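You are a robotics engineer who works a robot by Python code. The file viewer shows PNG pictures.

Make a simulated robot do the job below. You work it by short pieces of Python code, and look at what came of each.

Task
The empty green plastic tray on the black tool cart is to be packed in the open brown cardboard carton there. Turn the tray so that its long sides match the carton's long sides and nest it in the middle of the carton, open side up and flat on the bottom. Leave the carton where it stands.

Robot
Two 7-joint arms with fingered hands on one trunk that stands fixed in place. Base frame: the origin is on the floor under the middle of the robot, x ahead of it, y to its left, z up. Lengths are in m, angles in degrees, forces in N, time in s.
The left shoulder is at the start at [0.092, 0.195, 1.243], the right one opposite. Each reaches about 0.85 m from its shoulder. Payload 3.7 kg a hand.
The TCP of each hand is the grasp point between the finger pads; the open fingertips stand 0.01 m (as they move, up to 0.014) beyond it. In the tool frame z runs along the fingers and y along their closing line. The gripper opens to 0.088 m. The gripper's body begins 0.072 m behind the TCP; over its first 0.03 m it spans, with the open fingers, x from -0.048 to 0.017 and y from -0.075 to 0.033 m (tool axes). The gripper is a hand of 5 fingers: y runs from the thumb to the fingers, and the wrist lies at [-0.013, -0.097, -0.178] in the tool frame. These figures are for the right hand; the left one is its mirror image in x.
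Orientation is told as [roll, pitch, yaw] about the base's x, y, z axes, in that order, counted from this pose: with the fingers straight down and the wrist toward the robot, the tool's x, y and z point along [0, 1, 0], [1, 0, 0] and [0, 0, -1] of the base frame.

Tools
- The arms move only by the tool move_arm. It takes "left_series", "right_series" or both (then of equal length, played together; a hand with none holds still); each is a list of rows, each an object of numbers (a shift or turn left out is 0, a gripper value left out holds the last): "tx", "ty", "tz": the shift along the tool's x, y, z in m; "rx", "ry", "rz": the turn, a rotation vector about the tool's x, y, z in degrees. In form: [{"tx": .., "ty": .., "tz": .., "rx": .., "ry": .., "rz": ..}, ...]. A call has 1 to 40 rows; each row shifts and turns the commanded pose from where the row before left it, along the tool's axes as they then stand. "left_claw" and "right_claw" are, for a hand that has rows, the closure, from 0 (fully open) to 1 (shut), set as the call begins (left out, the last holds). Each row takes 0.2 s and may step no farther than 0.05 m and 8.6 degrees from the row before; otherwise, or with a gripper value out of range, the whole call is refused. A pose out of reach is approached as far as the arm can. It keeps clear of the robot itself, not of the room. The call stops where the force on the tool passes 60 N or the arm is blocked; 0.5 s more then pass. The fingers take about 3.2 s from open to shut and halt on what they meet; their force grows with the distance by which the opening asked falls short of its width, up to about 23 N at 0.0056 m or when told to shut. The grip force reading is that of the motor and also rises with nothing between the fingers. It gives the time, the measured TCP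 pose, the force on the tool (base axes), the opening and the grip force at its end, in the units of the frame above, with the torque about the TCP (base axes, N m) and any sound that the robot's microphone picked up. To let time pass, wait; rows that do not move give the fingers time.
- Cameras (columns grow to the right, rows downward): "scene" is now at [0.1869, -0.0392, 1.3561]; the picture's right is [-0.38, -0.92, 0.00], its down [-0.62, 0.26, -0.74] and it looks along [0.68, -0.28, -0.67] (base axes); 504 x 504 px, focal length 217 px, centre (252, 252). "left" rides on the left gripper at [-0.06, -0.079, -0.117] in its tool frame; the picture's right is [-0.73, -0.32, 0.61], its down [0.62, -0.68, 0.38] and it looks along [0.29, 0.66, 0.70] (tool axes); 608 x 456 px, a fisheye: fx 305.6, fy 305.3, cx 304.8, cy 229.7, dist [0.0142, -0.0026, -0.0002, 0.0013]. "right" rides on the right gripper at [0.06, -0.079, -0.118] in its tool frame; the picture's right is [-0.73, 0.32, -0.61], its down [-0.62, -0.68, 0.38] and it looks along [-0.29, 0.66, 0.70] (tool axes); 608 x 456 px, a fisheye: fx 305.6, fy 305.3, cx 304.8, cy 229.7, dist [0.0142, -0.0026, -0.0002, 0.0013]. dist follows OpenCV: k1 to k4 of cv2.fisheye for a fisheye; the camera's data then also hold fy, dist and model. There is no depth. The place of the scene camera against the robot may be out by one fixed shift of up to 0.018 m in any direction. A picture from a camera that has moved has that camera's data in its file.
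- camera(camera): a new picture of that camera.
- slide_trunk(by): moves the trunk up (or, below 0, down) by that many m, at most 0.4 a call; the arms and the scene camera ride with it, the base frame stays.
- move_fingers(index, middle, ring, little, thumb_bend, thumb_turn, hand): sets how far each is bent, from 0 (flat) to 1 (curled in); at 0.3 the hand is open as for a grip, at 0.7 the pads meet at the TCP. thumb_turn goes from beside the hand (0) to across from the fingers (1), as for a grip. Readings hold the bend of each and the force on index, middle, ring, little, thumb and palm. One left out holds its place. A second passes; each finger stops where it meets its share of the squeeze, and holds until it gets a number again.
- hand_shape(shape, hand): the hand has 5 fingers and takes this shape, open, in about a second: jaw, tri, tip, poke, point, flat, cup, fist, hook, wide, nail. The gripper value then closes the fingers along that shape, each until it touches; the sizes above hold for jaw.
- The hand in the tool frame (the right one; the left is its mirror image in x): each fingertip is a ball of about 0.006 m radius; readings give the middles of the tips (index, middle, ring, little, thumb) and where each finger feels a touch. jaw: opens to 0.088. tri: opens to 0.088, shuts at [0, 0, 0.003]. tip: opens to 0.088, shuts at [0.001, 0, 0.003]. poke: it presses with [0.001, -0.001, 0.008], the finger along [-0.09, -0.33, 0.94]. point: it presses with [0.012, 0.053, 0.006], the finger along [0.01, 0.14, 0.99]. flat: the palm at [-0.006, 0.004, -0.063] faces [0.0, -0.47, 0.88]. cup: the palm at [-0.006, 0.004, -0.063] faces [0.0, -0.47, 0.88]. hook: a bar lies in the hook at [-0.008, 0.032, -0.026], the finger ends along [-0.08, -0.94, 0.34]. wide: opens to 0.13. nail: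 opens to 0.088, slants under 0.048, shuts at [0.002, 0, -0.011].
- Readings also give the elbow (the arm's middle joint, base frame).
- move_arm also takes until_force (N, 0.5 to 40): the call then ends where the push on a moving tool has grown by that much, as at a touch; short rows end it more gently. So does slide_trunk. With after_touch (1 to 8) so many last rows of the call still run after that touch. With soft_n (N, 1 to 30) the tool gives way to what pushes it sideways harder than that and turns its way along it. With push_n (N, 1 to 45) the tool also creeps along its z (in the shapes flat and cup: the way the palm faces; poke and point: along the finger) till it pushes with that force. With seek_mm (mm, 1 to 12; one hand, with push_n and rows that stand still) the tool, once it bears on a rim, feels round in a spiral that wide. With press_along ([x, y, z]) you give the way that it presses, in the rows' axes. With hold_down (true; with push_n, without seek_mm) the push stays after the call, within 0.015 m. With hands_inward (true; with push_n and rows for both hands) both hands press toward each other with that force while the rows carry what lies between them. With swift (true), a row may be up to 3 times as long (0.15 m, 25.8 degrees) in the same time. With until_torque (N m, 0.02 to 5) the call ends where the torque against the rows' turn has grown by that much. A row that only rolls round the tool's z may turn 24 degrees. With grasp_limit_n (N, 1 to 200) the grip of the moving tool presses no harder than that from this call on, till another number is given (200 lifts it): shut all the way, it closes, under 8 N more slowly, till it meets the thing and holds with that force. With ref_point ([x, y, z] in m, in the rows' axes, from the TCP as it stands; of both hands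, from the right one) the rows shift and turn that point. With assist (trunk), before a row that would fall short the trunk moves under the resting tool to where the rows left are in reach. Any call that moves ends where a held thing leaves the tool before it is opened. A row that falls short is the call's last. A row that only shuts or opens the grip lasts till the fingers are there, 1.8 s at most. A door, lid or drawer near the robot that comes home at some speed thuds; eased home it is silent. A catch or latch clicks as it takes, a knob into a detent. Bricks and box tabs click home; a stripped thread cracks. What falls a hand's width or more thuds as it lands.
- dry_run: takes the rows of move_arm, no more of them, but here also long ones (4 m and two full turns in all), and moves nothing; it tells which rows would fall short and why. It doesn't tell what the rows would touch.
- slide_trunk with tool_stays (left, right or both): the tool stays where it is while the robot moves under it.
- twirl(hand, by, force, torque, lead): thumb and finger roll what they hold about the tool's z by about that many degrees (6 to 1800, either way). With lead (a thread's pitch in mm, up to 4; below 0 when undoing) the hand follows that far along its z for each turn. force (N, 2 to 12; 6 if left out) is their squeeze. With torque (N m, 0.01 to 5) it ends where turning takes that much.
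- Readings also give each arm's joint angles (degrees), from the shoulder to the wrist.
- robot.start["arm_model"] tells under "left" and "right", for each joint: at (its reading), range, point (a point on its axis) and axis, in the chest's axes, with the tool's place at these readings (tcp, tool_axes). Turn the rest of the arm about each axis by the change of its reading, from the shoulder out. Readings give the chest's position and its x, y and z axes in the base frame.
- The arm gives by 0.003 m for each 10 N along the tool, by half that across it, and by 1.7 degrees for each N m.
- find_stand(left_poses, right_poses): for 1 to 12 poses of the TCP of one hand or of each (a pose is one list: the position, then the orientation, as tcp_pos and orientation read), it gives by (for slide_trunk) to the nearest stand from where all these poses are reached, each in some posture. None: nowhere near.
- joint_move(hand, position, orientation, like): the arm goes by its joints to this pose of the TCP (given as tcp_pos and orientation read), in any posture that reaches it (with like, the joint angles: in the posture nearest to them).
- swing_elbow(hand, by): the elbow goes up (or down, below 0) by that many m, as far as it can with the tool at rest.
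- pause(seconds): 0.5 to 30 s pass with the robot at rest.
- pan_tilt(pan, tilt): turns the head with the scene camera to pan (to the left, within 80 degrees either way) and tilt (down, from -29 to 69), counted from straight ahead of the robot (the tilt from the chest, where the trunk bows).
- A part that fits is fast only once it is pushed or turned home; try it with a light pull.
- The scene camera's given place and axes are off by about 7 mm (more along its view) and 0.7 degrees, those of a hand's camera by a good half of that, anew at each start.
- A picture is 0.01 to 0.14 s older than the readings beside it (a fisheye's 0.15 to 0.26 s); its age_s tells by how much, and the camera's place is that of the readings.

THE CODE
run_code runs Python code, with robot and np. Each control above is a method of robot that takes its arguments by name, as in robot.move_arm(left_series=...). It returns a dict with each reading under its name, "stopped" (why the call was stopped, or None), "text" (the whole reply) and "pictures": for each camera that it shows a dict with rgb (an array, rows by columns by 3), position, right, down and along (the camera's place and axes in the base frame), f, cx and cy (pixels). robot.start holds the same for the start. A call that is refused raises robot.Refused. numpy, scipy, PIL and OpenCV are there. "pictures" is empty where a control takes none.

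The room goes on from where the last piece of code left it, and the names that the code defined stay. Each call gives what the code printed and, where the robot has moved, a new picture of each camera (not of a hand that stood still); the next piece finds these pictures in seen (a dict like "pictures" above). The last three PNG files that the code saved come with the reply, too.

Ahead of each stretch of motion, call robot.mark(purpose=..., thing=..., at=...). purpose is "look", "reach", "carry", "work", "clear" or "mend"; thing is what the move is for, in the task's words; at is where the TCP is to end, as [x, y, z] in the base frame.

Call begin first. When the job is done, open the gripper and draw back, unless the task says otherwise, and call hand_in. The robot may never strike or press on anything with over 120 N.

Request:
begin()

```text
The code runs in /workdir/runs/start0.
clock: 0.0
left_tcp_pos: [0.4654, -0.0151, 1.3939]
left_orientation: [-0.1, 0.0, -0.1]
left_ft_force: [-0.7, 0.4, -0.1]
left_wrist_torque: [0.01, -0.01, -0.02]
left_grip_width: 0.0876
left_finger_force: 0.1
left_shape: jaw
left_bend: [0.3, 0.3, 0.3, 0.3, 0.3, 0.97]
left_finger forces: [0.1, 0.1, 0.0, 0.0, 0.0, 0.0]
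left_fingertips: [[-0.0055, 0.049, 0.0013], [0.0086, 0.0495, 0.0029], [0.0231, 0.0496, 0.0007], [0.0356, 0.0484, -0.0164], [-0.0002, -0.0496, 0.0007]]
left_joint angles: [128.3, 16.8, -64.8, 95.8, 85.5, -113.7, 76.7]
left_elbow: [0.3683, 0.2655, 1.4177]
right_tcp_pos: [0.3691, -0.4901, 1.3794]
right_orientation: [0.1, 0.0, -0.1]
right_ft_force: [0.0, -0.6, 0.4]
right_wrist_torque: [0.0, 0.01, 0.01]
right_grip_width: 0.0878
right_finger_force: 0.1
right_shape: jaw
right_bend: [0.3, 0.3, 0.3, 0.3, 0.3, 0.97]
right_finger forces: [0.1, 0.0, 0.1, 0.1, 0.0, 0.1]
right_fingertips: [[0.0053, 0.0493, 0.0017], [-0.0088, 0.0502, 0.0032], [-0.0232, 0.0496, -0.0006], [-0.0358, 0.0482, -0.0165], [0.0002, -0.0504, 0.0011]]
right_joint angles: [43.2, 102.6, 14.0, 95.4, 103.9, -100.6, 8.4]
right_elbow: [0.0709, -0.5197, 1.3232]
trunk travel left (down, up): [-0.261, 0.154]
chest position: [0.0723, 0.0007, 1.2464]
chest axes: [[0.9902, 0.0, -0.1398], [0.0, 1.0, 0.0], [0.1398, 0.0, 0.9902]]
head pan, tilt: [-22.4, 42.3]
at 0 s; pictures: scene, right, left
```

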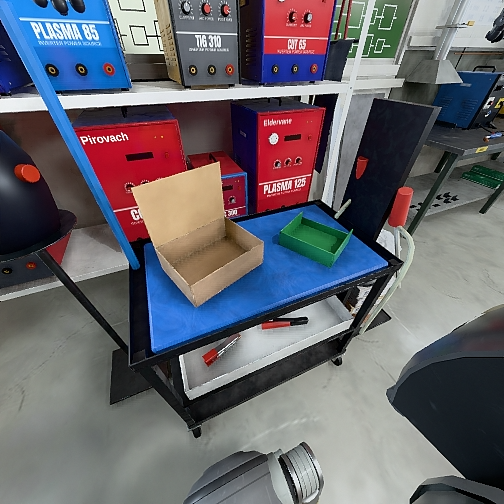

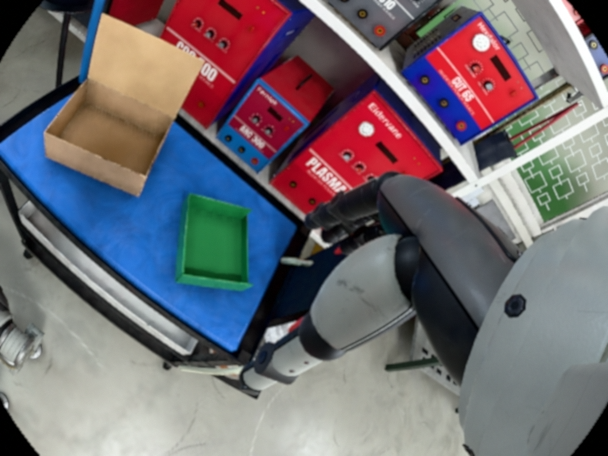

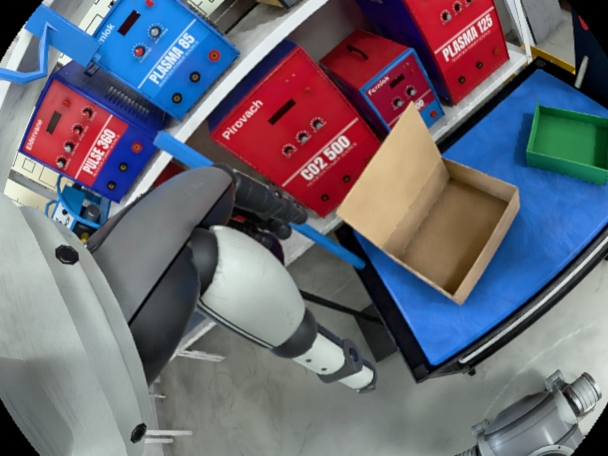

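```python
from PIL import Image
import cv2, json
S=robot.start
print(S.keys())
P0=S['pictures']
for k,p in P0.items():
    print(k,{a:(b if a!='rgb' else b.shape) for a,b in p.items()})
print(S['arm_model'])
def crop(p,box,scale,name):
    im=Image.fromarray(np.asarray(p['rgb']).astype(np.uint8)).crop(box)
    im=im.resize((im.width*scale,im.height*scale),Image.BICUBIC)
    im.save(name)
crop(P0['scene'],(120,150,410,380),4,'s.png')
crop(P0['right'],(20,0,300,310),4,'r.png')
crop(P0['left'],(320,60,608,320),4,'l.png')
```

```text
dict_keys(['stopped', 'text', 'clock', 'left_tcp_pos', 'left_orientation', 'left_ft_force', 'left_wrist_torque', 'left_grip_width', 'left_finger_force', 'left_shape', 'left_bend', 'left_finger forces', 'left_fingertips', 'left_joint angles', 'left_elbow', 'right_tcp_pos', 'right_orientation', 'right_ft_force', 'right_wrist_torque', 'right_grip_width', 'right_finger_force', 'right_shape', 'right_bend', 'right_finger forces', 'right_fingertips', 'right_joint angles', 'right_elbow', 'trunk travel left (down, up)', 'chest position', 'chest axes', 'head pan, tilt', 'pictures', 'arm_model'])
scene {'position': array([ 0.1869, -0.0392,  1.3561]), 'right': array([-0.3816, -0.9243,  0.    ]), 'down': array([-0.6217,  0.2567, -0.74  ]), 'along': array([ 0.684 , -0.2824, -0.6726]), 'f': 217.1, 'cx': 252.0, 'cy': 252.0, 'age_s': 0.056, 'rgb': (504, 504, 3)}
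right {'position': array([ 0.2903, -0.4296,  1.4965]), 'right': array([ 0.323 , -0.725 ,  0.6083]), 'down': array([-0.6815, -0.6242, -0.382 ]), 'along': array([ 0.6567, -0.2912, -0.6957]), 'f': 305.6, 'cx': 304.8, 'cy': 229.7, 'fy': 305.3, 'dist': array([ 0.0142, -0.0026, -0.0002,  0.0013]), 'model': 'fisheye', 'age_s': 0.192, 'rgb': (456, 608, 3)}
left {'position': array([ 0.3867, -0.0764,  1.5126]), 'right': array([-0.3237, -0.726 , -0.6068]), 'down': array([-0.6811,  0.624 , -0.3831]), 'along': array([ 0.6567,  0.2892, -0.6964]), 'f': 305.6, 'cx': 304.8, 'cy': 229.7, 'fy': 305.3, 'dist': array([ 0.0142, -0.0026, -0.0002,  0.0013]), 'model': 'fisheye', 'age_s': 0.229, 'rgb': (456, 608, 3)}
{'left': {'at': [128.28, 16.78, -64.77, 95.81, 85.5, -113.7, 76.68], 'range': [[-66.0, 170.0], [-23.0, 147.0], [-147.0, 147.0], [2.0, 144.0], [-164.0, 164.0], [-115.0, 115.0], [-172.0, 172.0]], 'point': [[0.02, 0.125, 0.0], [0.02, 0.195, 0.0], [0.095, 0.2238, 0.0592], [0.2684, 0.2651, 0.2123], [0.2774, 0.1835, 0.2741], [0.2492, -0.0026, 0.3648], [0.2881, -0.0026, 0.3259]], 'axis': [[0.0, -1.0, 0.0], [-0.6194, 0.0, 0.785], [-0.7516, -0.2887, -0.5931], [0.657, -0.4081, -0.6339], [0.1348, 0.8908, -0.4339], [-0.6879, -0.231, -0.688], [-0.7072, 0.0001, 0.707]], 'slides': [False, False, False, False, False, False, False], 'tcp': [0.3699, -0.0152, 0.2022], 'tool_axes': [[-0.0003, 1.0, -0.0005], [0.9903, 0.0004, 0.1393], [0.1393, -0.0005, -0.9903]]}, 'right': {'at': [43.24, 102.58, 14.02, 95.37, 103.9, -100.64, 8.42], 'range': [[-66.0, 170.0], [-23.0, 147.0], [-147.0, 147.0], [2.0, 144.0], [-164.0, 164.0], [-115.0, 115.0], [-172.0, 172.0]], 'point': [[0.02, -0.125, 0.0], [0.02, -0.195, 0.0], [0.0051, -0.2925, 0.0158], [-0.0133, -0.5182, 0.0779], [0.0385, -0.5331, 0.1654], [0.1547, -0.503, 0.3364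], [0.1936, -0.503, 0.2975]], 'axis': [[0.0, -1.0, 0.0], [-0.7285, 0.0, -0.685], [-0.1492, -0.976, 0.1586], [-0.8252, 0.2113, 0.5239], [0.5564, 0.1439, 0.8183], [0.1036, -0.9892, 0.1036], [0.7075, 0.0, -0.7067]], 'slides': [False, False, False, False, False, False, False], 'tcp': [0.2755, -0.4904, 0.1738], 'tool_axes': [[-0.0001, 1.0, 0.0], [0.9902, 0.0001, 0.1397], [0.1397, 0.0, -0.9902]]}}
at 0 s; pictures: s.png, r.png, l.png
```

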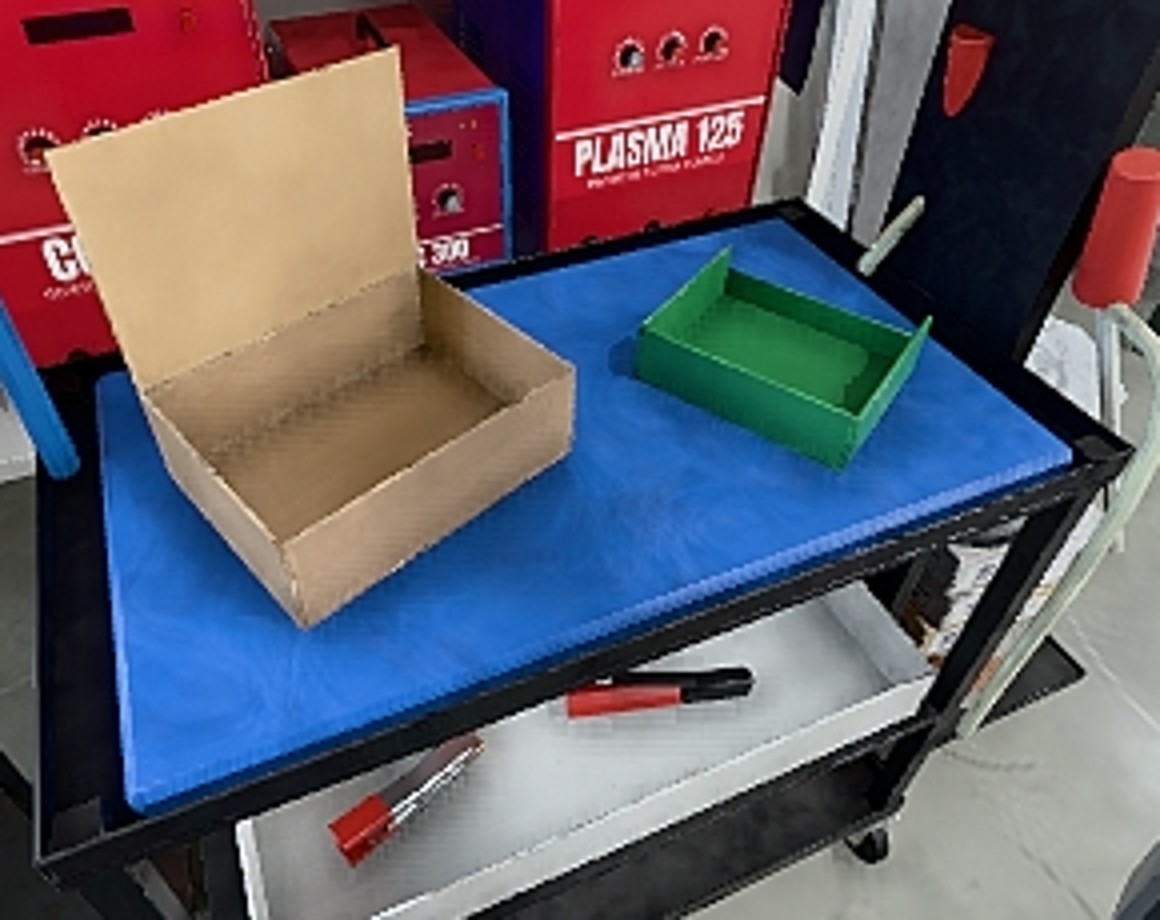

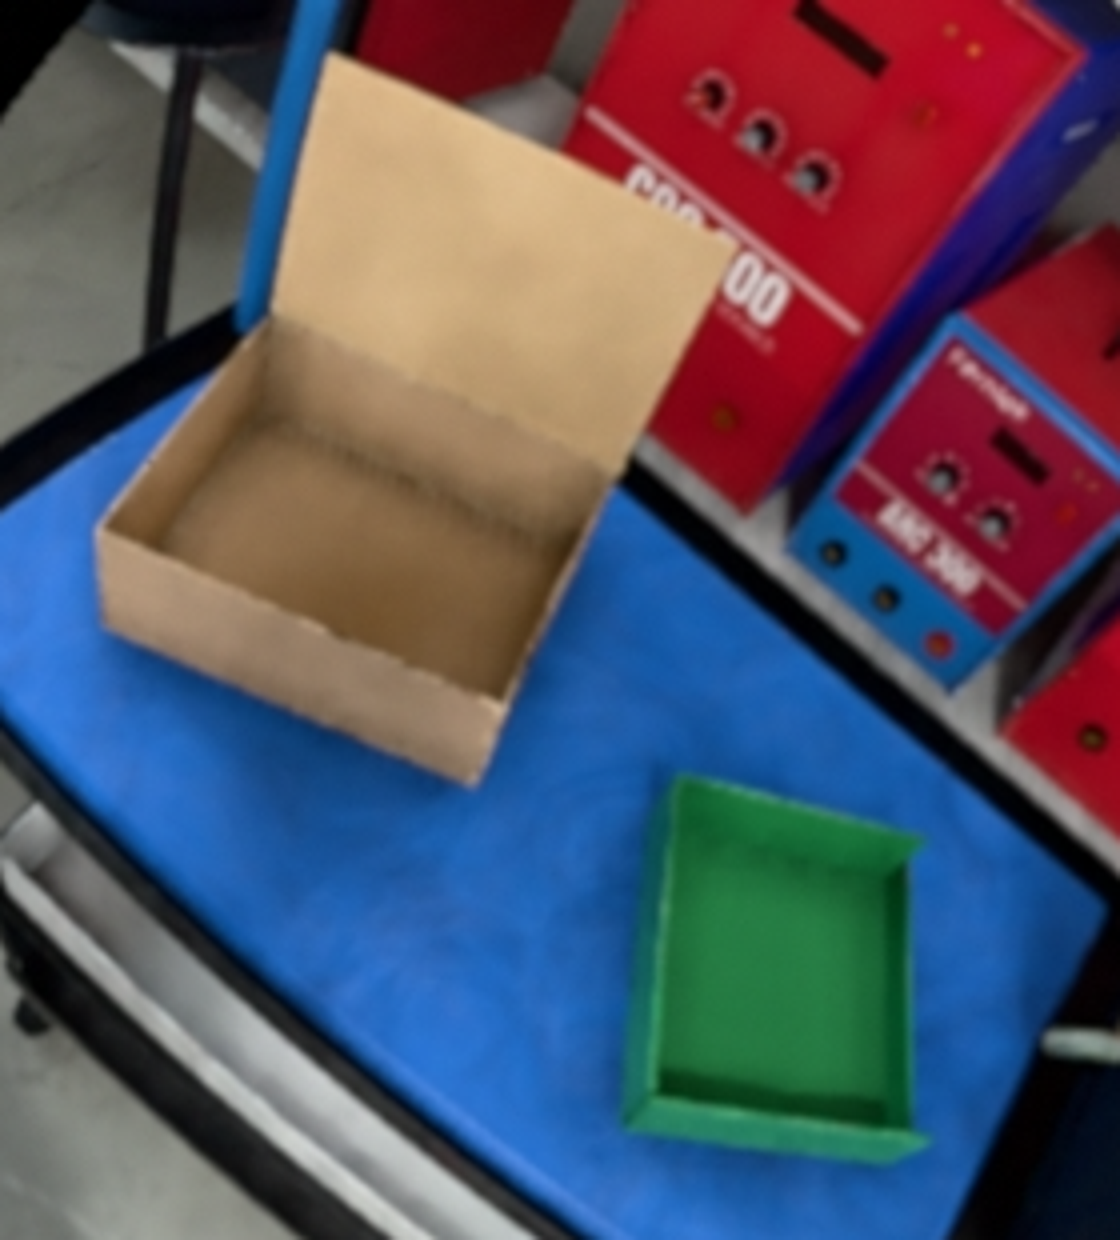

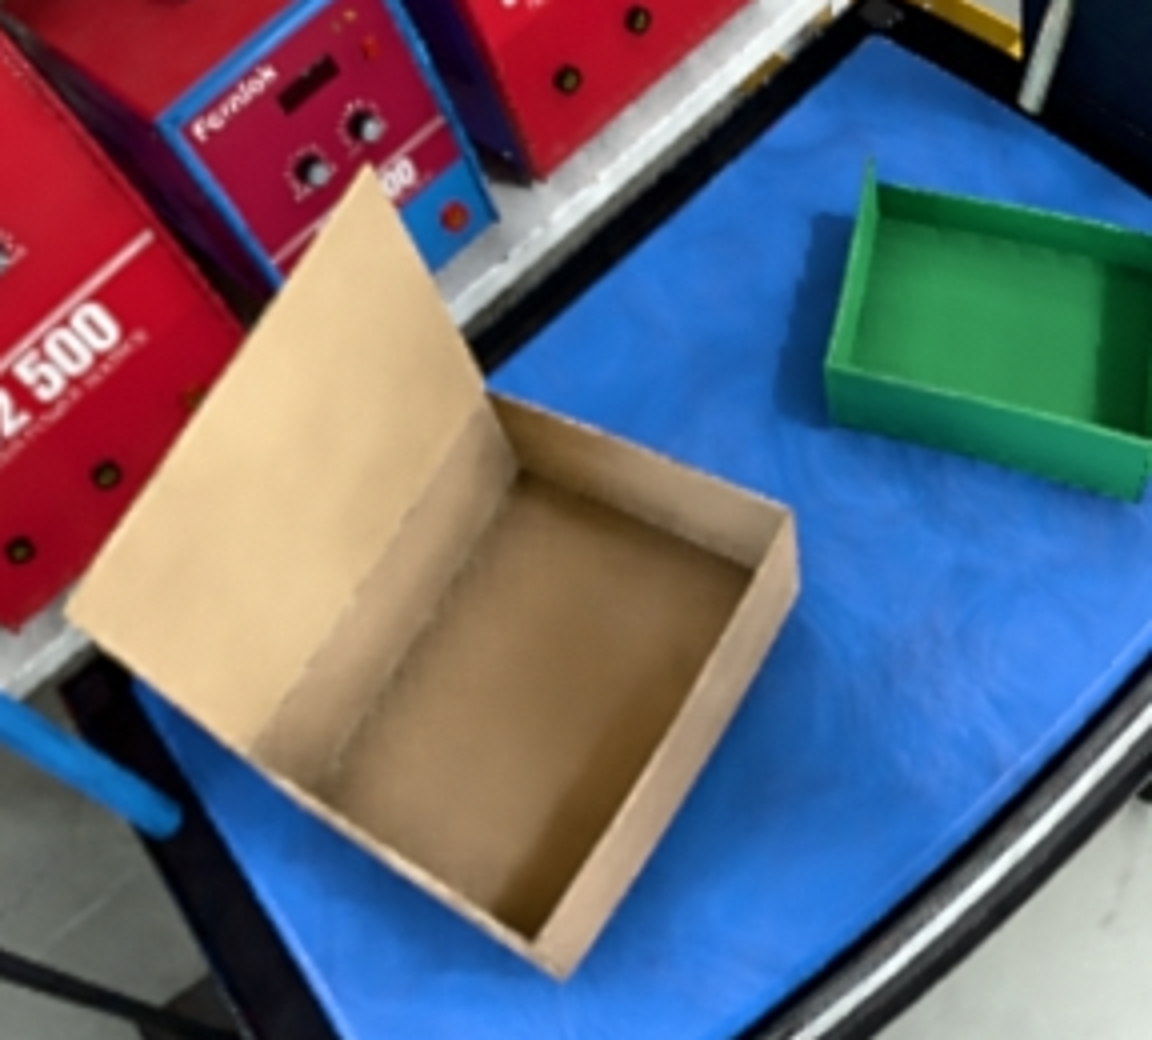

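```python
from scipy.spatial.transform import Rotation as Rot
from scipy.optimize import least_squares
def camR(p): 
    M=np.array([p['right'],p['down'],p['along']]).T
    u,_,vt=np.linalg.svd(M); return u@vt
def proj(p,X,d=None):
    R=camR(p); c=np.array(p['position'])
    if d is not None:
        c=c+d[:3]; R=Rot.from_rotvec(d[3:]).as_matrix()@R
    Y=(np.atleast_2d(X)-c)@R
    if p.get('model')=='fisheye':
        r=np.hypot(Y[:,0],Y[:,1]); th=np.arctan2(r,Y[:,2]); k=p['dist']
        td=th*(1+k[0]*th**2+k[1]*th**4+k[2]*th**6+k[3]*th**8)
        return np.c_[p['cx']+p['f']*td*Y[:,0]/r,p['cy']+p['fy']*td*Y[:,1]/r]
    return np.c_[p['cx']+p['f']*Y[:,0]/Y[:,2],p['cy']+p['f']*Y[:,1]/Y[:,2]]
def ray(p,uv):
    if p.get('model')=='fisheye':
        a=(uv[0]-p['cx'])/p['f']; b=(uv[1]-p['cy'])/p['fy']; td=np.hypot(a,b); th=td;k=p['dist']
        for i in range(20): th=td/(1+k[0]*th**2+k[1]*th**4+k[2]*th**6+k[3]*th**8)
        v=np.array([np.sin(th)*a/td,np.sin(th)*b/td,np.cos(th)])
    else:
        v=np.array([(uv[0]-p['cx'])/p['f'],(uv[1]-p['cy'])/p['f'],1]); v/=np.linalg.norm(v)
    return np.array(p['position']),camR(p)@v
def tri(obs):
    A=np.zeros((3,3));b=np.zeros(3)
    for p,uv in obs:
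        c,v=ray(p,uv); M=np.eye(3)-np.outer(v,v); A+=M;b+=M@c
    X=np.linalg.solve(A,b)
    return X,[np.round(proj(p,X)[0]-uv,1) for p,uv in obs]
org={'scene':(120,150),'right':(20,0),'left':(320,60)}
pts={
'A':dict(scene=(47,153),right=(332,55),left=(67,612)),
'B':dict(scene=(397,47),right=(737,235),left=(367,165)),
'C':dict(scene=(143,393),right=(273,313),left=(250,757)),
'D':dict(scene=(418,266),right=(620,478),left=(487,392)),
'E':dict(scene=(284,545),right=(100,529),left=(535,945)),
'F':dict(scene=(573,367),right=(503,707),left=(790,513)),
'G':dict(scene=(304,629),right=(105,626),left=(563,980)),
'H':dict(scene=(572,450),right=(477,785),left=(799,590)),
't1':dict(scene=(641,328),right=(680,778),left=(829,365)),
't2':dict(scene=(858,418),right=(652,1098)),
't3':dict(scene=(729,247),right=(924,838),left=(872,158)),
't4':dict(scene=(931,316),right=(929,1140)),
't5':dict(scene=(637,374),left=(830,420)),
't6':dict(scene=(840,470),right=(624,1128),left=(1138,502)),
'm1':dict(scene=(778,220),right=(1108,912),left=(877,38)),
}
OBS={n:{k:np.array(org[k])+np.array(v)/4 for k,v in d.items()} for n,d in pts.items()}
X0={}
for n,d in OBS.items():
    X,e=tri([(P0[k],v) for k,v in d.items()]); X0[n]=X
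    print(n,np.round(X,4),e)
```

```text
A [0.7445 0.0295 1.1151] [array([5.8, 1.3]), array([-0.2, -1.4]), array([-4.7,  2.5])]
B [ 0.83   -0.2123  1.1209] [array([ 4.1, -0.4]), array([-0.3, -0.3]), array([-4.8,  3.2])]
C [0.7425 0.028  0.9254] [array([4.8, 0.6]), array([-0.4, -1.3]), array([-4.1,  1.7])]
D [ 0.8354 -0.2153  0.9204] [array([4.1, 0.7]), array([-0., -2.]), array([-3.9,  1.9])]
E [ 0.5572 -0.0414  0.9269] [array([5.3, 0.5]), array([-0.3, -1.7]), array([-4.6,  1.7])]
F [ 0.6459 -0.2814  0.9271] [array([4.5, 0.5]), array([-0.1, -2.1]), array([-4.4,  1.8])]
G [ 0.5581 -0.0389  0.8346] [array([5. , 0.5]), array([-0.4, -1.7]), array([-4.3,  1.4])]
H [ 0.6462 -0.2833  0.8369] [array([3.9, 0.2]), array([-0.4, -1.2]), array([-4.2,  1.4])]
t1 [ 0.7095 -0.3785  0.8934] [array([4.2, 0.2]), array([ 0.2, -2. ]), array([-4. ,  2.3])]
t2 [ 0.5473 -0.4764  0.8845] [array([1.7, 1.5]), array([ 0.8, -3.2])]
t3 [ 0.7905 -0.5197  0.8972] [array([ 3.9, -0. ]), array([-0.1, -1.6]), array([-3.8,  2. ])]
t4 [ 0.6299 -0.6225  0.8866] [array([1.8, 1.5]), array([ 0.7, -3.3])]
t5 [ 0.7012 -0.369   0.855 ] [array([ 2.9, -0.8]), array([-3.5,  2.5])]
t6 [ 0.5379 -0.4764  0.8388] [array([4.4, 0.5]), array([-0. , -2.1]), array([-3.7,  1.2])]
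m1 [ 0.9127 -0.6807  0.8251] [array([3.8, 0.2]), array([-0.4, -1.8]), array([-3.4,  1.3])]
at 0 s; pictures: none, as the robot has not moved
```

```python
names=list(OBS); cams=['scene','right','left']
sig={'scene':np.r_[[0.011]*3,[np.radians(0.5)]*3],'right':np.r_[[0.003]*3,[np.radians(0.3)]*3],'left':np.r_[[0.003]*3,[np.radians(0.3)]*3]}
def res(x):
    D={k:x[6*i:6*i+6] for i,k in enumerate(cams)}; X=dict(zip(names,x[18:].reshape(-1,3)))
    r=[]
    for n in names:
        for k,uv in OBS[n].items(): r+=list((proj(P0[k],X[n],D[k])[0]-uv)/0.5)
    for k in cams: r+=list(D[k]/sig[k])
    for a,b in ['AB','CD','CE','EF','GH',('G','t6'),('t5','t6'),('t1','t2'),('t1','t3'),('t3','t4'),('m1','G')]:
        r.append((X[a][2]-X[b][2])/0.002)
    return np.array(r)
s=least_squares(res,np.r_[np.zeros(18),np.concatenate([X0[n] for n in names])])
print(s.cost)
for i,k in enumerate(cams): print(k,np.round(s.x[6*i:6*i+3],4),np.round(np.degrees(s.x[6*i+3:6*i+6]),2))
X1=dict(zip(names,s.x[18:].reshape(-1,3)))
cov=np.linalg.inv(s.jac.T@s.jac); sd=np.sqrt(np.diag(cov))[18:].reshape(-1,3)
for n,q in zip(names,sd): print(n,np.round(X1[n],4),np.round(q,4))
def seg(a,b,X=X1):
    d=X[b]-X[a]; print(a,b,round(np.linalg.norm(d[:2]),4),round(np.degrees(np.arctan2(d[1],d[0])),1))
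for a,b in ['DC','FE','BA','EC','FD',('t2','t1'),('t4','t3'),('t3','t1'),('t4','t2')]: seg(a,b)
crop(P0['scene'],(268,200,364,280),12,'s.png')
crop(P0['right'],(165,182,265,302),9,'r.png')
crop(P0['left'],(512,90,608,196),10,'l.png')
```

```text
18.89761403222367
scene [-0.005  -0.0155  0.0012] [-0.26 -0.28 -0.51]
right [0.0003 0.0001 0.0004] [ 0.35 -0.08  0.2 ]
left [ 0.      0.001  -0.0005] [ 0.02  0.05 -0.08]
A [0.7276 0.0165 1.1302] [0.0064 0.0044 0.006 ]
B [ 0.8127 -0.2174  1.1331] [0.0073 0.0029 0.0058]
C [0.7281 0.0161 0.9437] [0.0068 0.0047 0.0085]
D [ 0.8142 -0.22    0.9421] [0.0079 0.0032 0.0086]
E [ 0.5488 -0.0504  0.9437] [0.0044 0.0038 0.0083]
F [ 0.6338 -0.2839  0.9439] [0.0054 0.003  0.0083]
G [ 0.5487 -0.0484  0.8561] [0.0047 0.004  0.0098]
H [ 0.634  -0.2854  0.8571] [0.0057 0.0031 0.0098]
t1 [ 0.6929 -0.3774  0.9154] [0.0063 0.0036 0.0089]
t2 [ 0.5289 -0.4721  0.9155] [0.0044 0.0044 0.0089]
t3 [ 0.772  -0.5145  0.9172] [0.0076 0.0052 0.009 ]
t4 [ 0.6059 -0.6101  0.9182] [0.0055 0.0063 0.0092]
t5 [ 0.697  -0.3787  0.8578] [0.0067 0.004  0.0099]
t6 [ 0.5285 -0.473   0.8574] [0.0045 0.0046 0.0098]
m1 [ 0.8831 -0.6658  0.8547] [0.0096 0.0076 0.0101]
D C 0.2513 110.0
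F E 0.2485 110.0
B A 0.2489 110.0
E C 0.1912 20.3
F D 0.1914 19.5
t2 t1 0.1894 30.0
t4 t3 0.1916 29.9
t3 t1 0.1583 120.0
t4 t2 0.1581 119.2
at 0 s; pictures: s.png, r.png, l.png
```

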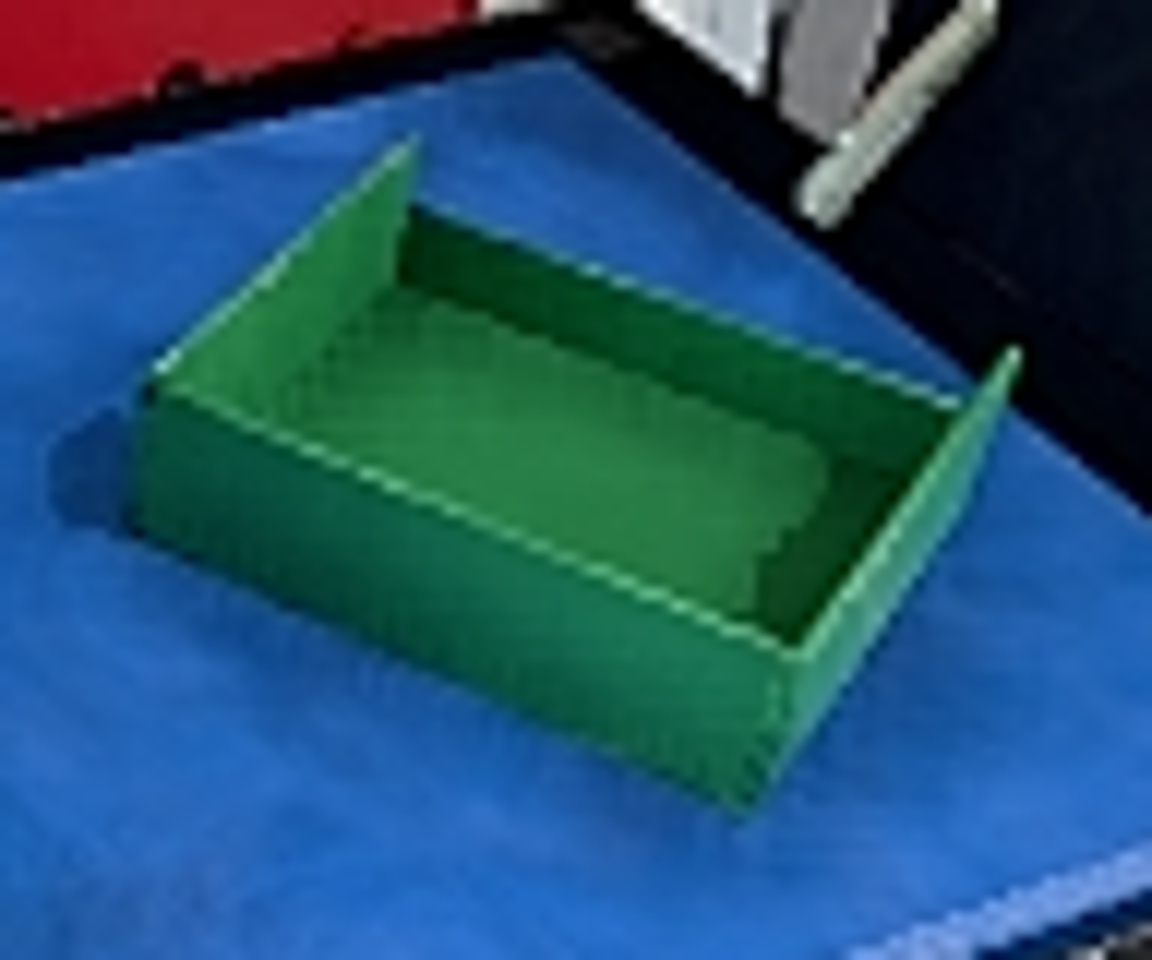

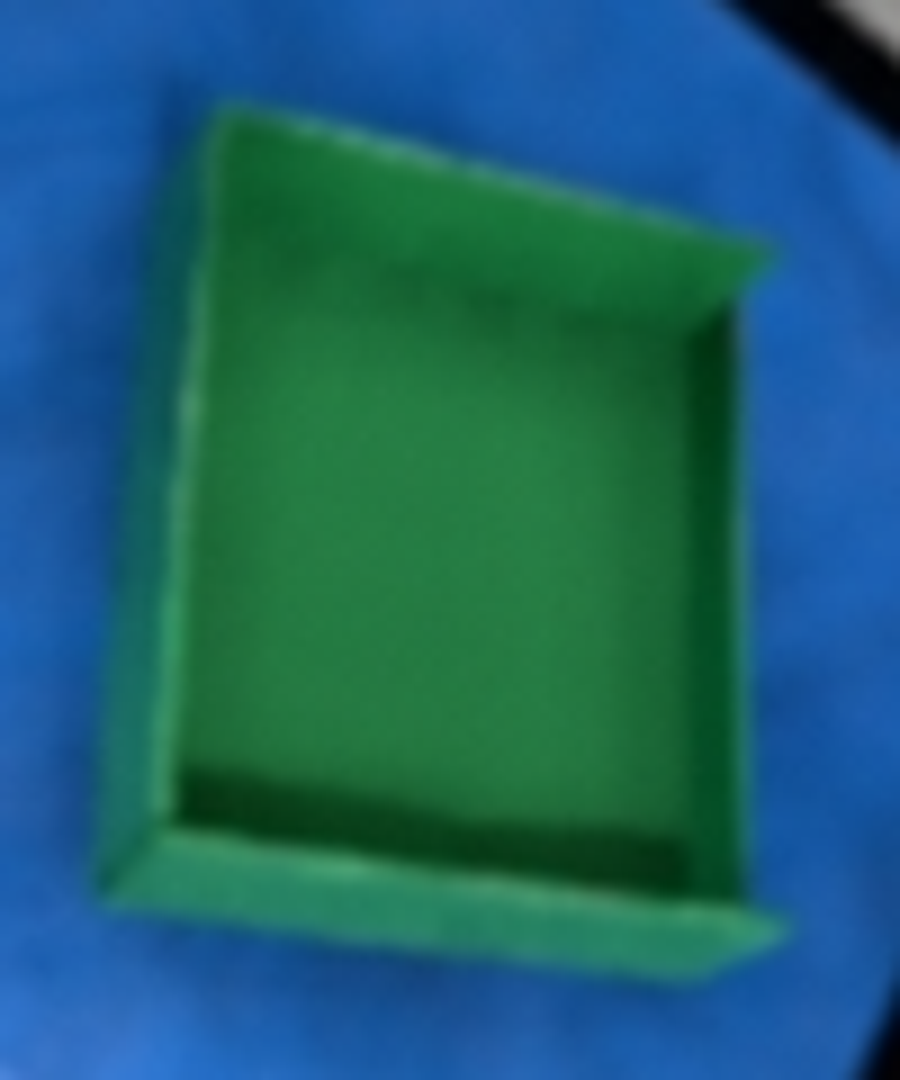

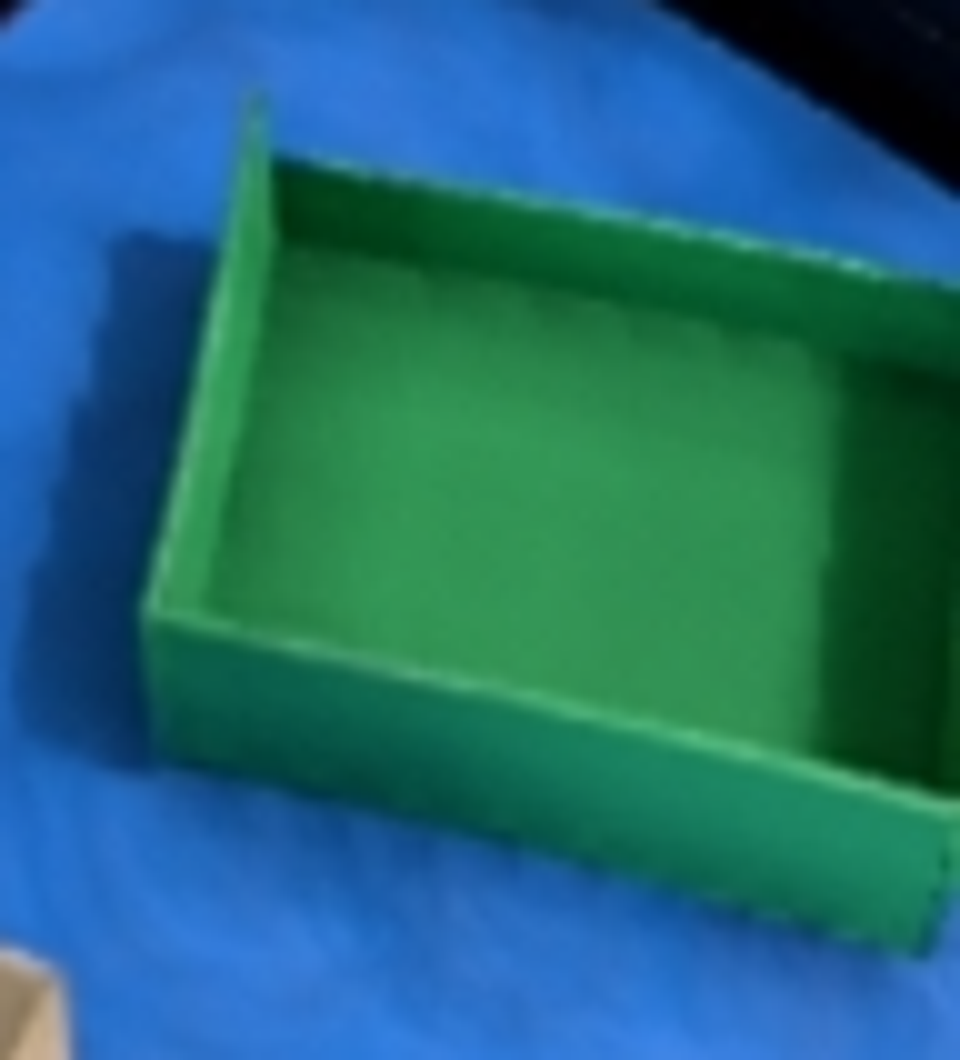

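```python
R0=np.array([[0,1,0],[1,0,0],[0,0,-1.]]).T
def Rof(o): return Rot.from_euler('xyz',o,degrees=True).as_matrix()@R0
def oof(R): return Rot.from_matrix(R@R0.T).as_euler('xyz',degrees=True)
def hd(a): return np.array([np.cos(np.radians(a)),np.sin(np.radians(a)),0])
Tc=np.mean([X1[n] for n in ['t1','t2','t3','t4']],0); Cc=np.mean([X1[n] for n in 'CDEF'],0)
print(Tc,Cc)
def pose(c,a,off,z,pitch=0): 
    p=c+off*hd(a); return [float(p[0]),float(p[1]),z,0,pitch,a]
for nm,off,a2 in [('near+80',-0.095,110),('far+80',0.095,110),('near-100',-0.095,-70),('far-100',0.095,-70)]:
    for pitch in (-15,0,15):
        ps=[pose(Tc,30,off,0.895,pitch),pose(Tc,30,off,1.03,pitch),pose(Cc,a2,off,1.03,pitch),pose(Cc,a2,off,0.895,pitch)]
        try:
            r=robot.find_stand(right_poses=ps); print(nm,pitch,r['text'])
        except Exception as e: print(nm,e)
Rr=Rof(S['right_orientation']); pr=np.array(S['right_tcp_pos'])
for uv in [(250,380),(265,362),(315,338),(360,290),(405,268),(335,272),(385,327),(299,330),(325,360)]:
    c,v=ray(P0['right'],uv); c=Rr.T@(c-pr); v=Rr.T@v
    print(uv,[np.round(c+v*(x-c[0])/v[0],4) for x in (0,0.005)])
print(proj(P0['right'],pr+np.array(S['right_fingertips'])@Rr.T))
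crop(P0['right'],(220,150,540,420),4,'r.png')
crop(P0['left'],(80,140,400,410),4,'l.png')
```

```text
[ 0.64991557 -0.49354926  0.91655914] [ 0.68119264 -0.13454326  0.94333148]
near+80 -15 by: -0.2
near+80 0 by: -0.2
near+80 15 by: -0.2
far+80 -15 by: -0.1
far+80 0 by: -0.1
far+80 15 by: -0.1
near-100 -15 by: 0.0
near-100 0 by: 0.0
near-100 15 by: 0.0
far-100 -15 by: -0.2
far-100 0 by: -0.2
far-100 15 by: -0.2
(250, 380) [array([ 0.    , -0.0509,  0.0099]), array([ 0.005 , -0.0532, -0.0005])]
(265, 362) [array([ 0.    , -0.0416,  0.0035]), array([ 0.005 , -0.0447, -0.0064])]
(315, 338) [array([ 0.    , -0.0328, -0.0269]), array([ 0.005 , -0.0366, -0.0344])]
(360, 290) [array([-0.    , -0.0153, -0.0446]), array([ 0.005 , -0.0205, -0.0506])]
(405, 268) [array([ 0.    , -0.0126, -0.0646]), array([ 0.005 , -0.018 , -0.0689])]
(335, 272) [array([ 0.    ,  0.0009, -0.0246]), array([ 0.005 , -0.0057, -0.0323])]
(385, 327) [array([ 0.    , -0.0343, -0.0606]), array([ 0.005 , -0.038 , -0.0653])]
(299, 330) [array([ 0.    , -0.0271, -0.0136]), array([ 0.005 , -0.0314, -0.0221])]
(325, 360) [array([ 0.    , -0.043 , -0.0372]), array([ 0.005 , -0.046 , -0.0438])]
[[320.14721686 217.32957754]
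 [335.12107504 231.90551222]
 [354.75424548 244.59077012]
 [386.41203929 249.60778765]
 [259.74253408 379.23607664]]
at 0 s; pictures: scene, r.png, l.png
```

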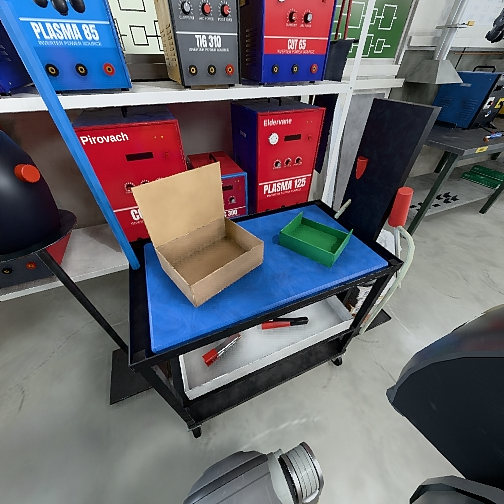

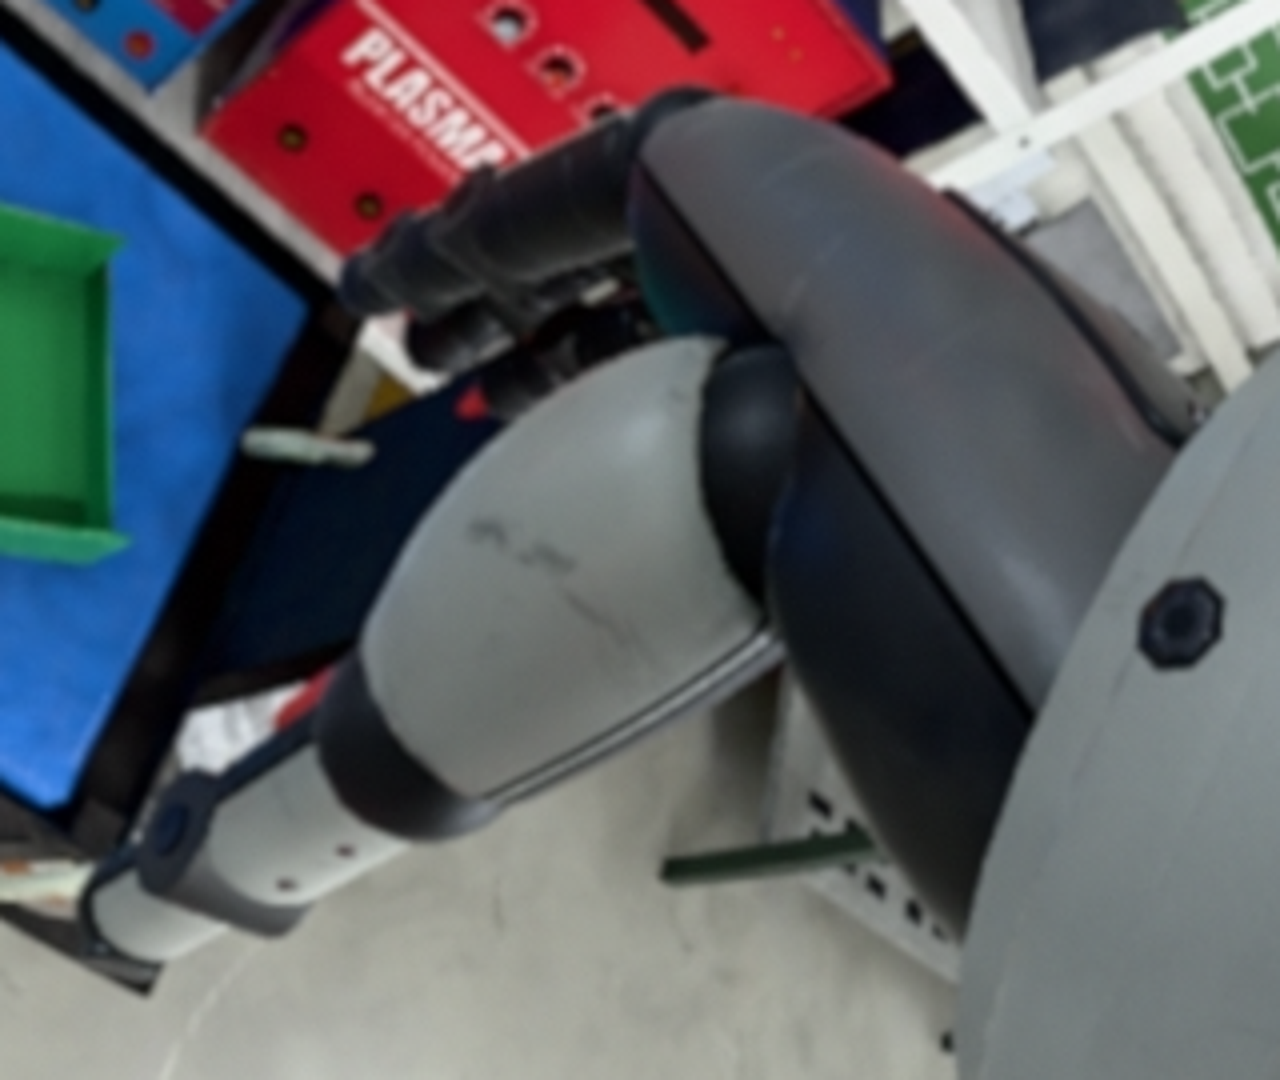

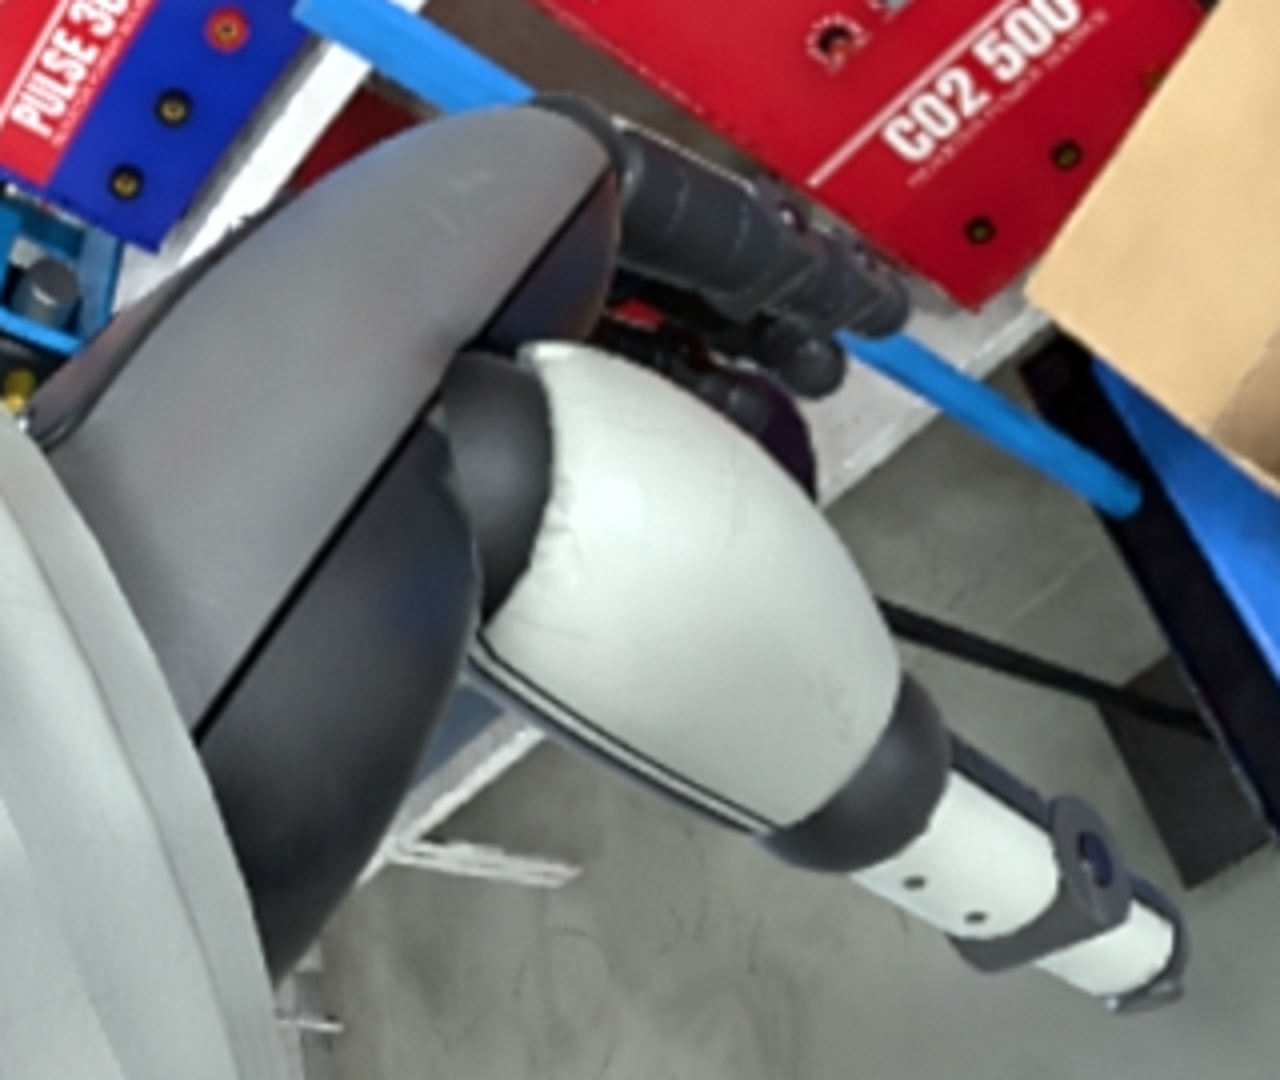

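```python
from scipy.spatial.transform import Slerp
def corr(p,d):
    q=dict(p); R=Rot.from_rotvec(d[3:]).as_matrix()@camR(p)
    q['position']=np.array(p['position'])+d[:3]; q['right'],q['down'],q['along']=R.T; return q
PC={k:corr(P0[k],s.x[6*i:6*i+6]) for i,k in enumerate(cams)}
print('blue end',tri([(PC['scene'],np.array((136,268))),(PC['left'],np.array((363,266))),(PC['right'],np.array((83,80)))]))
print('white stick',tri([(PC['scene'],np.array((336,218))),(PC['left'],np.array((578,88))),(PC['right'],np.array((281,260)))]))
print('white stick top',tri([(PC['scene'],np.array((350,200))),(PC['right'],np.array((312,263)))]))
print('CUT65 knob',tri([(PC['scene'],np.array((302,68))),(PC['right'],np.array((461,126)))]))
print('P85 knob',tri([(PC['scene'],np.array((110,69))),(PC['left'],np.array((214,56)))]))
# blue bar as line: intersect planes
def plane(p,a,b):
    c,v=ray(p,a);_,w=ray(p,b);n=np.cross(v,w);return c,n/np.linalg.norm(n)
c1,n1=plane(PC['scene'],(136,268),(20,50))
for uv in [(363,266),(300,227),(200,162),(160,140)]:
    c,v=ray(PC['left'],uv); print(c+v*((c1-c)@n1)/(v@n1))
def rows_from(poses,p,R):
    rows=[]
    for q,Q in poses:
        t=R.T@(q-p); r=np.degrees(Rot.from_matrix(R.T@Q).as_rotvec())
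        rows.append(dict(tx=float(t[0]),ty=float(t[1]),tz=float(t[2]),rx=float(r[0]),ry=float(r[1]),rz=float(r[2])))
        p,R=q,Q
    return rows
def P(l): return np.array(l[:3],float),Rof(l[3:])
for a2,am in ((110,70),(-70,-20)):
    ps=[pose(Tc,30,-0.095,0.98),pose(Tc,30,-0.095,0.895),pose(Tc,30,-0.095,1.03),pose((Tc+Cc)/2-[0.05,0,0],am,-0.095,1.03),pose(Cc,a2,-0.095,1.03),pose(Cc,a2,-0.095,0.895)]
    r=robot.dry_run(right_series=rows_from([P(l) for l in ps],pr,Rr)); print(a2,r['text'])
```

```text
blue end (array([0.78710846, 0.10058683, 0.84226855]), [array([ 0.3, -0.5]), array([-0.9, -0.3]), array([-0.8,  1. ])])
white stick (array([ 0.74143907, -0.66208276,  0.87073105]), [array([-0.6, -0.2]), array([ 0.3, -0.1]), array([-0.1,  0.6])])
white stick top (array([ 0.74641726, -0.71523383,  0.93781358]), [array([-0.1, -0.1]), array([-0.1,  0.3])])
CUT65 knob (array([ 1.51802084, -0.93323922,  1.29822038]), [array([1.7, 3.6]), array([ 1.5, -4.2])])
P85 knob (array([1.34669914, 0.02195385, 1.3243901 ]), [array([-0.9, -0.2]), array([ 0.7, -0.5])])
[0.7996774  0.10527113 0.81710069]
[0.81001461 0.11128363 1.07845812]
[0.84723309 0.12431377 1.32107628]
[0.82537607 0.11947817 1.40685293]
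110 right hand would fall short: row 5, 6 (row 5: the arm is stretched; short by 0.054 m and 10.0 degrees; the last pose is in reach with the trunk moved by -0.15 m; with assist the robot looks for a place from which the rows are in reach)
right fingertips at the last pose, as now bent (base frame): [[0.692, -0.18, 0.892], [0.704, -0.174, 0.891], [0.717, -0.169, 0.894], [0.73, -0.167, 0.91], [0.73, -0.271, 0.893]]
-70 every row is in reach
right fingertips at the last pose, as now bent (base frame): [[0.669, -0.09, 0.892], [0.656, -0.096, 0.891], [0.643, -0.101, 0.894], [0.63, -0.103, 0.91], [0.63, 0.001, 0.893]]
at 0 s; pictures: scene
```

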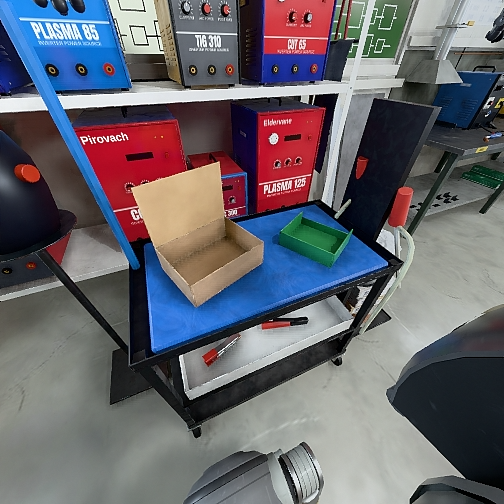

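```python
print(robot.find_stand(right_poses=[pose(Tc,30,-0.09,0.895,10),pose(Tc,30,-0.09,1.05,10),pose(Cc,110,-0.09,1.05,10),pose(Cc,110,-0.09,0.895,10)])['text'])
g=pose(Tc,30,-0.088,0.897)
robot.mark(purpose='reach',thing='green plastic tray',at=g[:3])
r=robot.slide_trunk(by=-0.2); print(r['text'])
S1=r
```

```text
by: -0.2
clock: 3.0
left_tcp_pos: [0.5134, -0.0152, 1.1582]
left_orientation: [0.1, 7.3, 0.0]
left_ft_force: [-0.7, -0.2, -0.3]
left_wrist_torque: [-0.01, 0.0, 0.0]
left_grip_width: 0.0876
left_finger_force: 0.1
left_shape: jaw
left_bend: [0.3, 0.3, 0.3, 0.3, 0.3, 0.97]
left_finger forces: [0.0, 0.0, 0.1, 0.0, 0.0, 0.0]
left_fingertips: [[-0.0055, 0.049, 0.0013], [0.0086, 0.0495, 0.0029], [0.0231, 0.0496, 0.0007], [0.0356, 0.0484, -0.0164], [-0.0002, -0.0496, 0.0007]]
left_joint angles: [168.3, 18.0, -62.4, 109.5, 105.5, -115.6, 96.3]
left_elbow: [0.5096, 0.2722, 1.2264]
right_tcp_pos: [0.3672, -0.4895, 1.1817]
right_orientation: [-0.1, 0.0, -0.2]
right_ft_force: [-0.7, -0.7, -0.7]
right_wrist_torque: [0.0, 0.0, 0.01]
right_grip_width: 0.0878
right_finger_force: 0.1
right_shape: jaw
right_bend: [0.3, 0.3, 0.3, 0.3, 0.3, 0.97]
right_finger forces: [0.1, 0.0, 0.0, 0.1, 0.0, 0.1]
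right_fingertips: [[0.0053, 0.0493, 0.0017], [-0.0088, 0.0502, 0.0032], [-0.0232, 0.0496, -0.0006], [-0.0358, 0.0482, -0.0165], [0.0002, -0.0504, 0.0011]]
right_joint angles: [120.8, 117.0, -15.6, 101.9, 117.2, -110.9, 3.8]
right_elbow: [0.1207, -0.4954, 1.0913]
trunk travel left (down, up): [-0.061, 0.354]
chest position: [0.2363, -0.0003, 1.0441]
chest axes: [[0.7233, 0.0, -0.6905], [0.0, 1.0, 0.0], [0.6905, 0.0, 0.7233]]
head pan, tilt: [-22.4, 42.3]
the left hand was carried 0.047 m aside
at 3 s; pictures: scene, right, left
```

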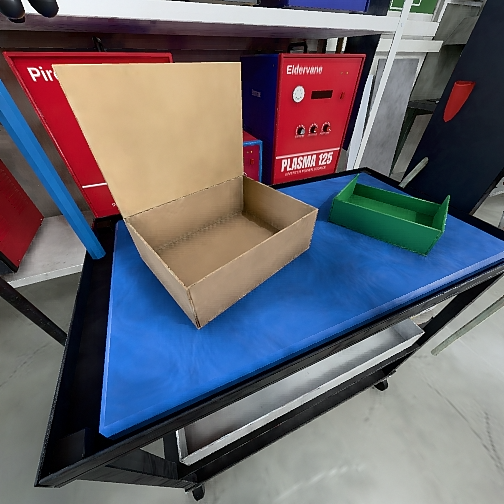

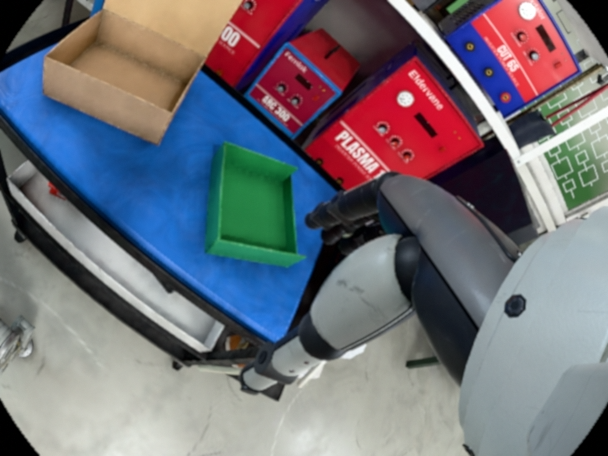

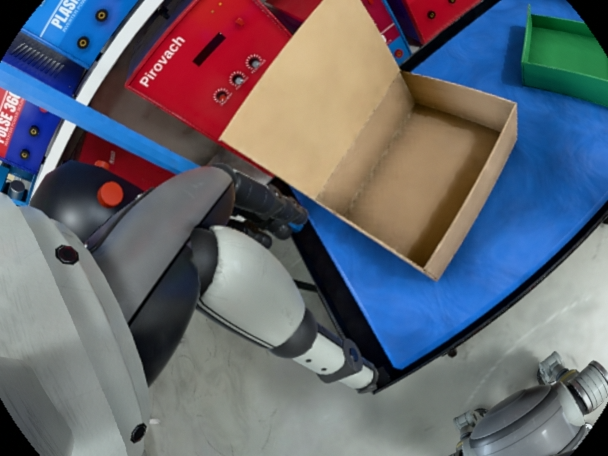

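```python
P1={k:dict(v) for k,v in seen.items()}
for k,p in P1.items(): print(k,p['position'],p['along'])
crop(P1['scene'],(100,155,460,340),4,'s.png')
crop(P1['right'],(30,0,320,280),4,'r.png')
crop(P1['left'],(300,0,608,290),4,'l.png')
```

```text
scene [ 0.3886 -0.0392  1.13  ] [ 0.6845 -0.2825 -0.672 ]
right [ 0.2874 -0.4303  1.2988] [ 0.6556 -0.2936 -0.6957]
left [ 0.4483 -0.076   1.2869] [ 0.5618  0.2904 -0.7747]
at 3 s; pictures: s.png, r.png, l.png
```

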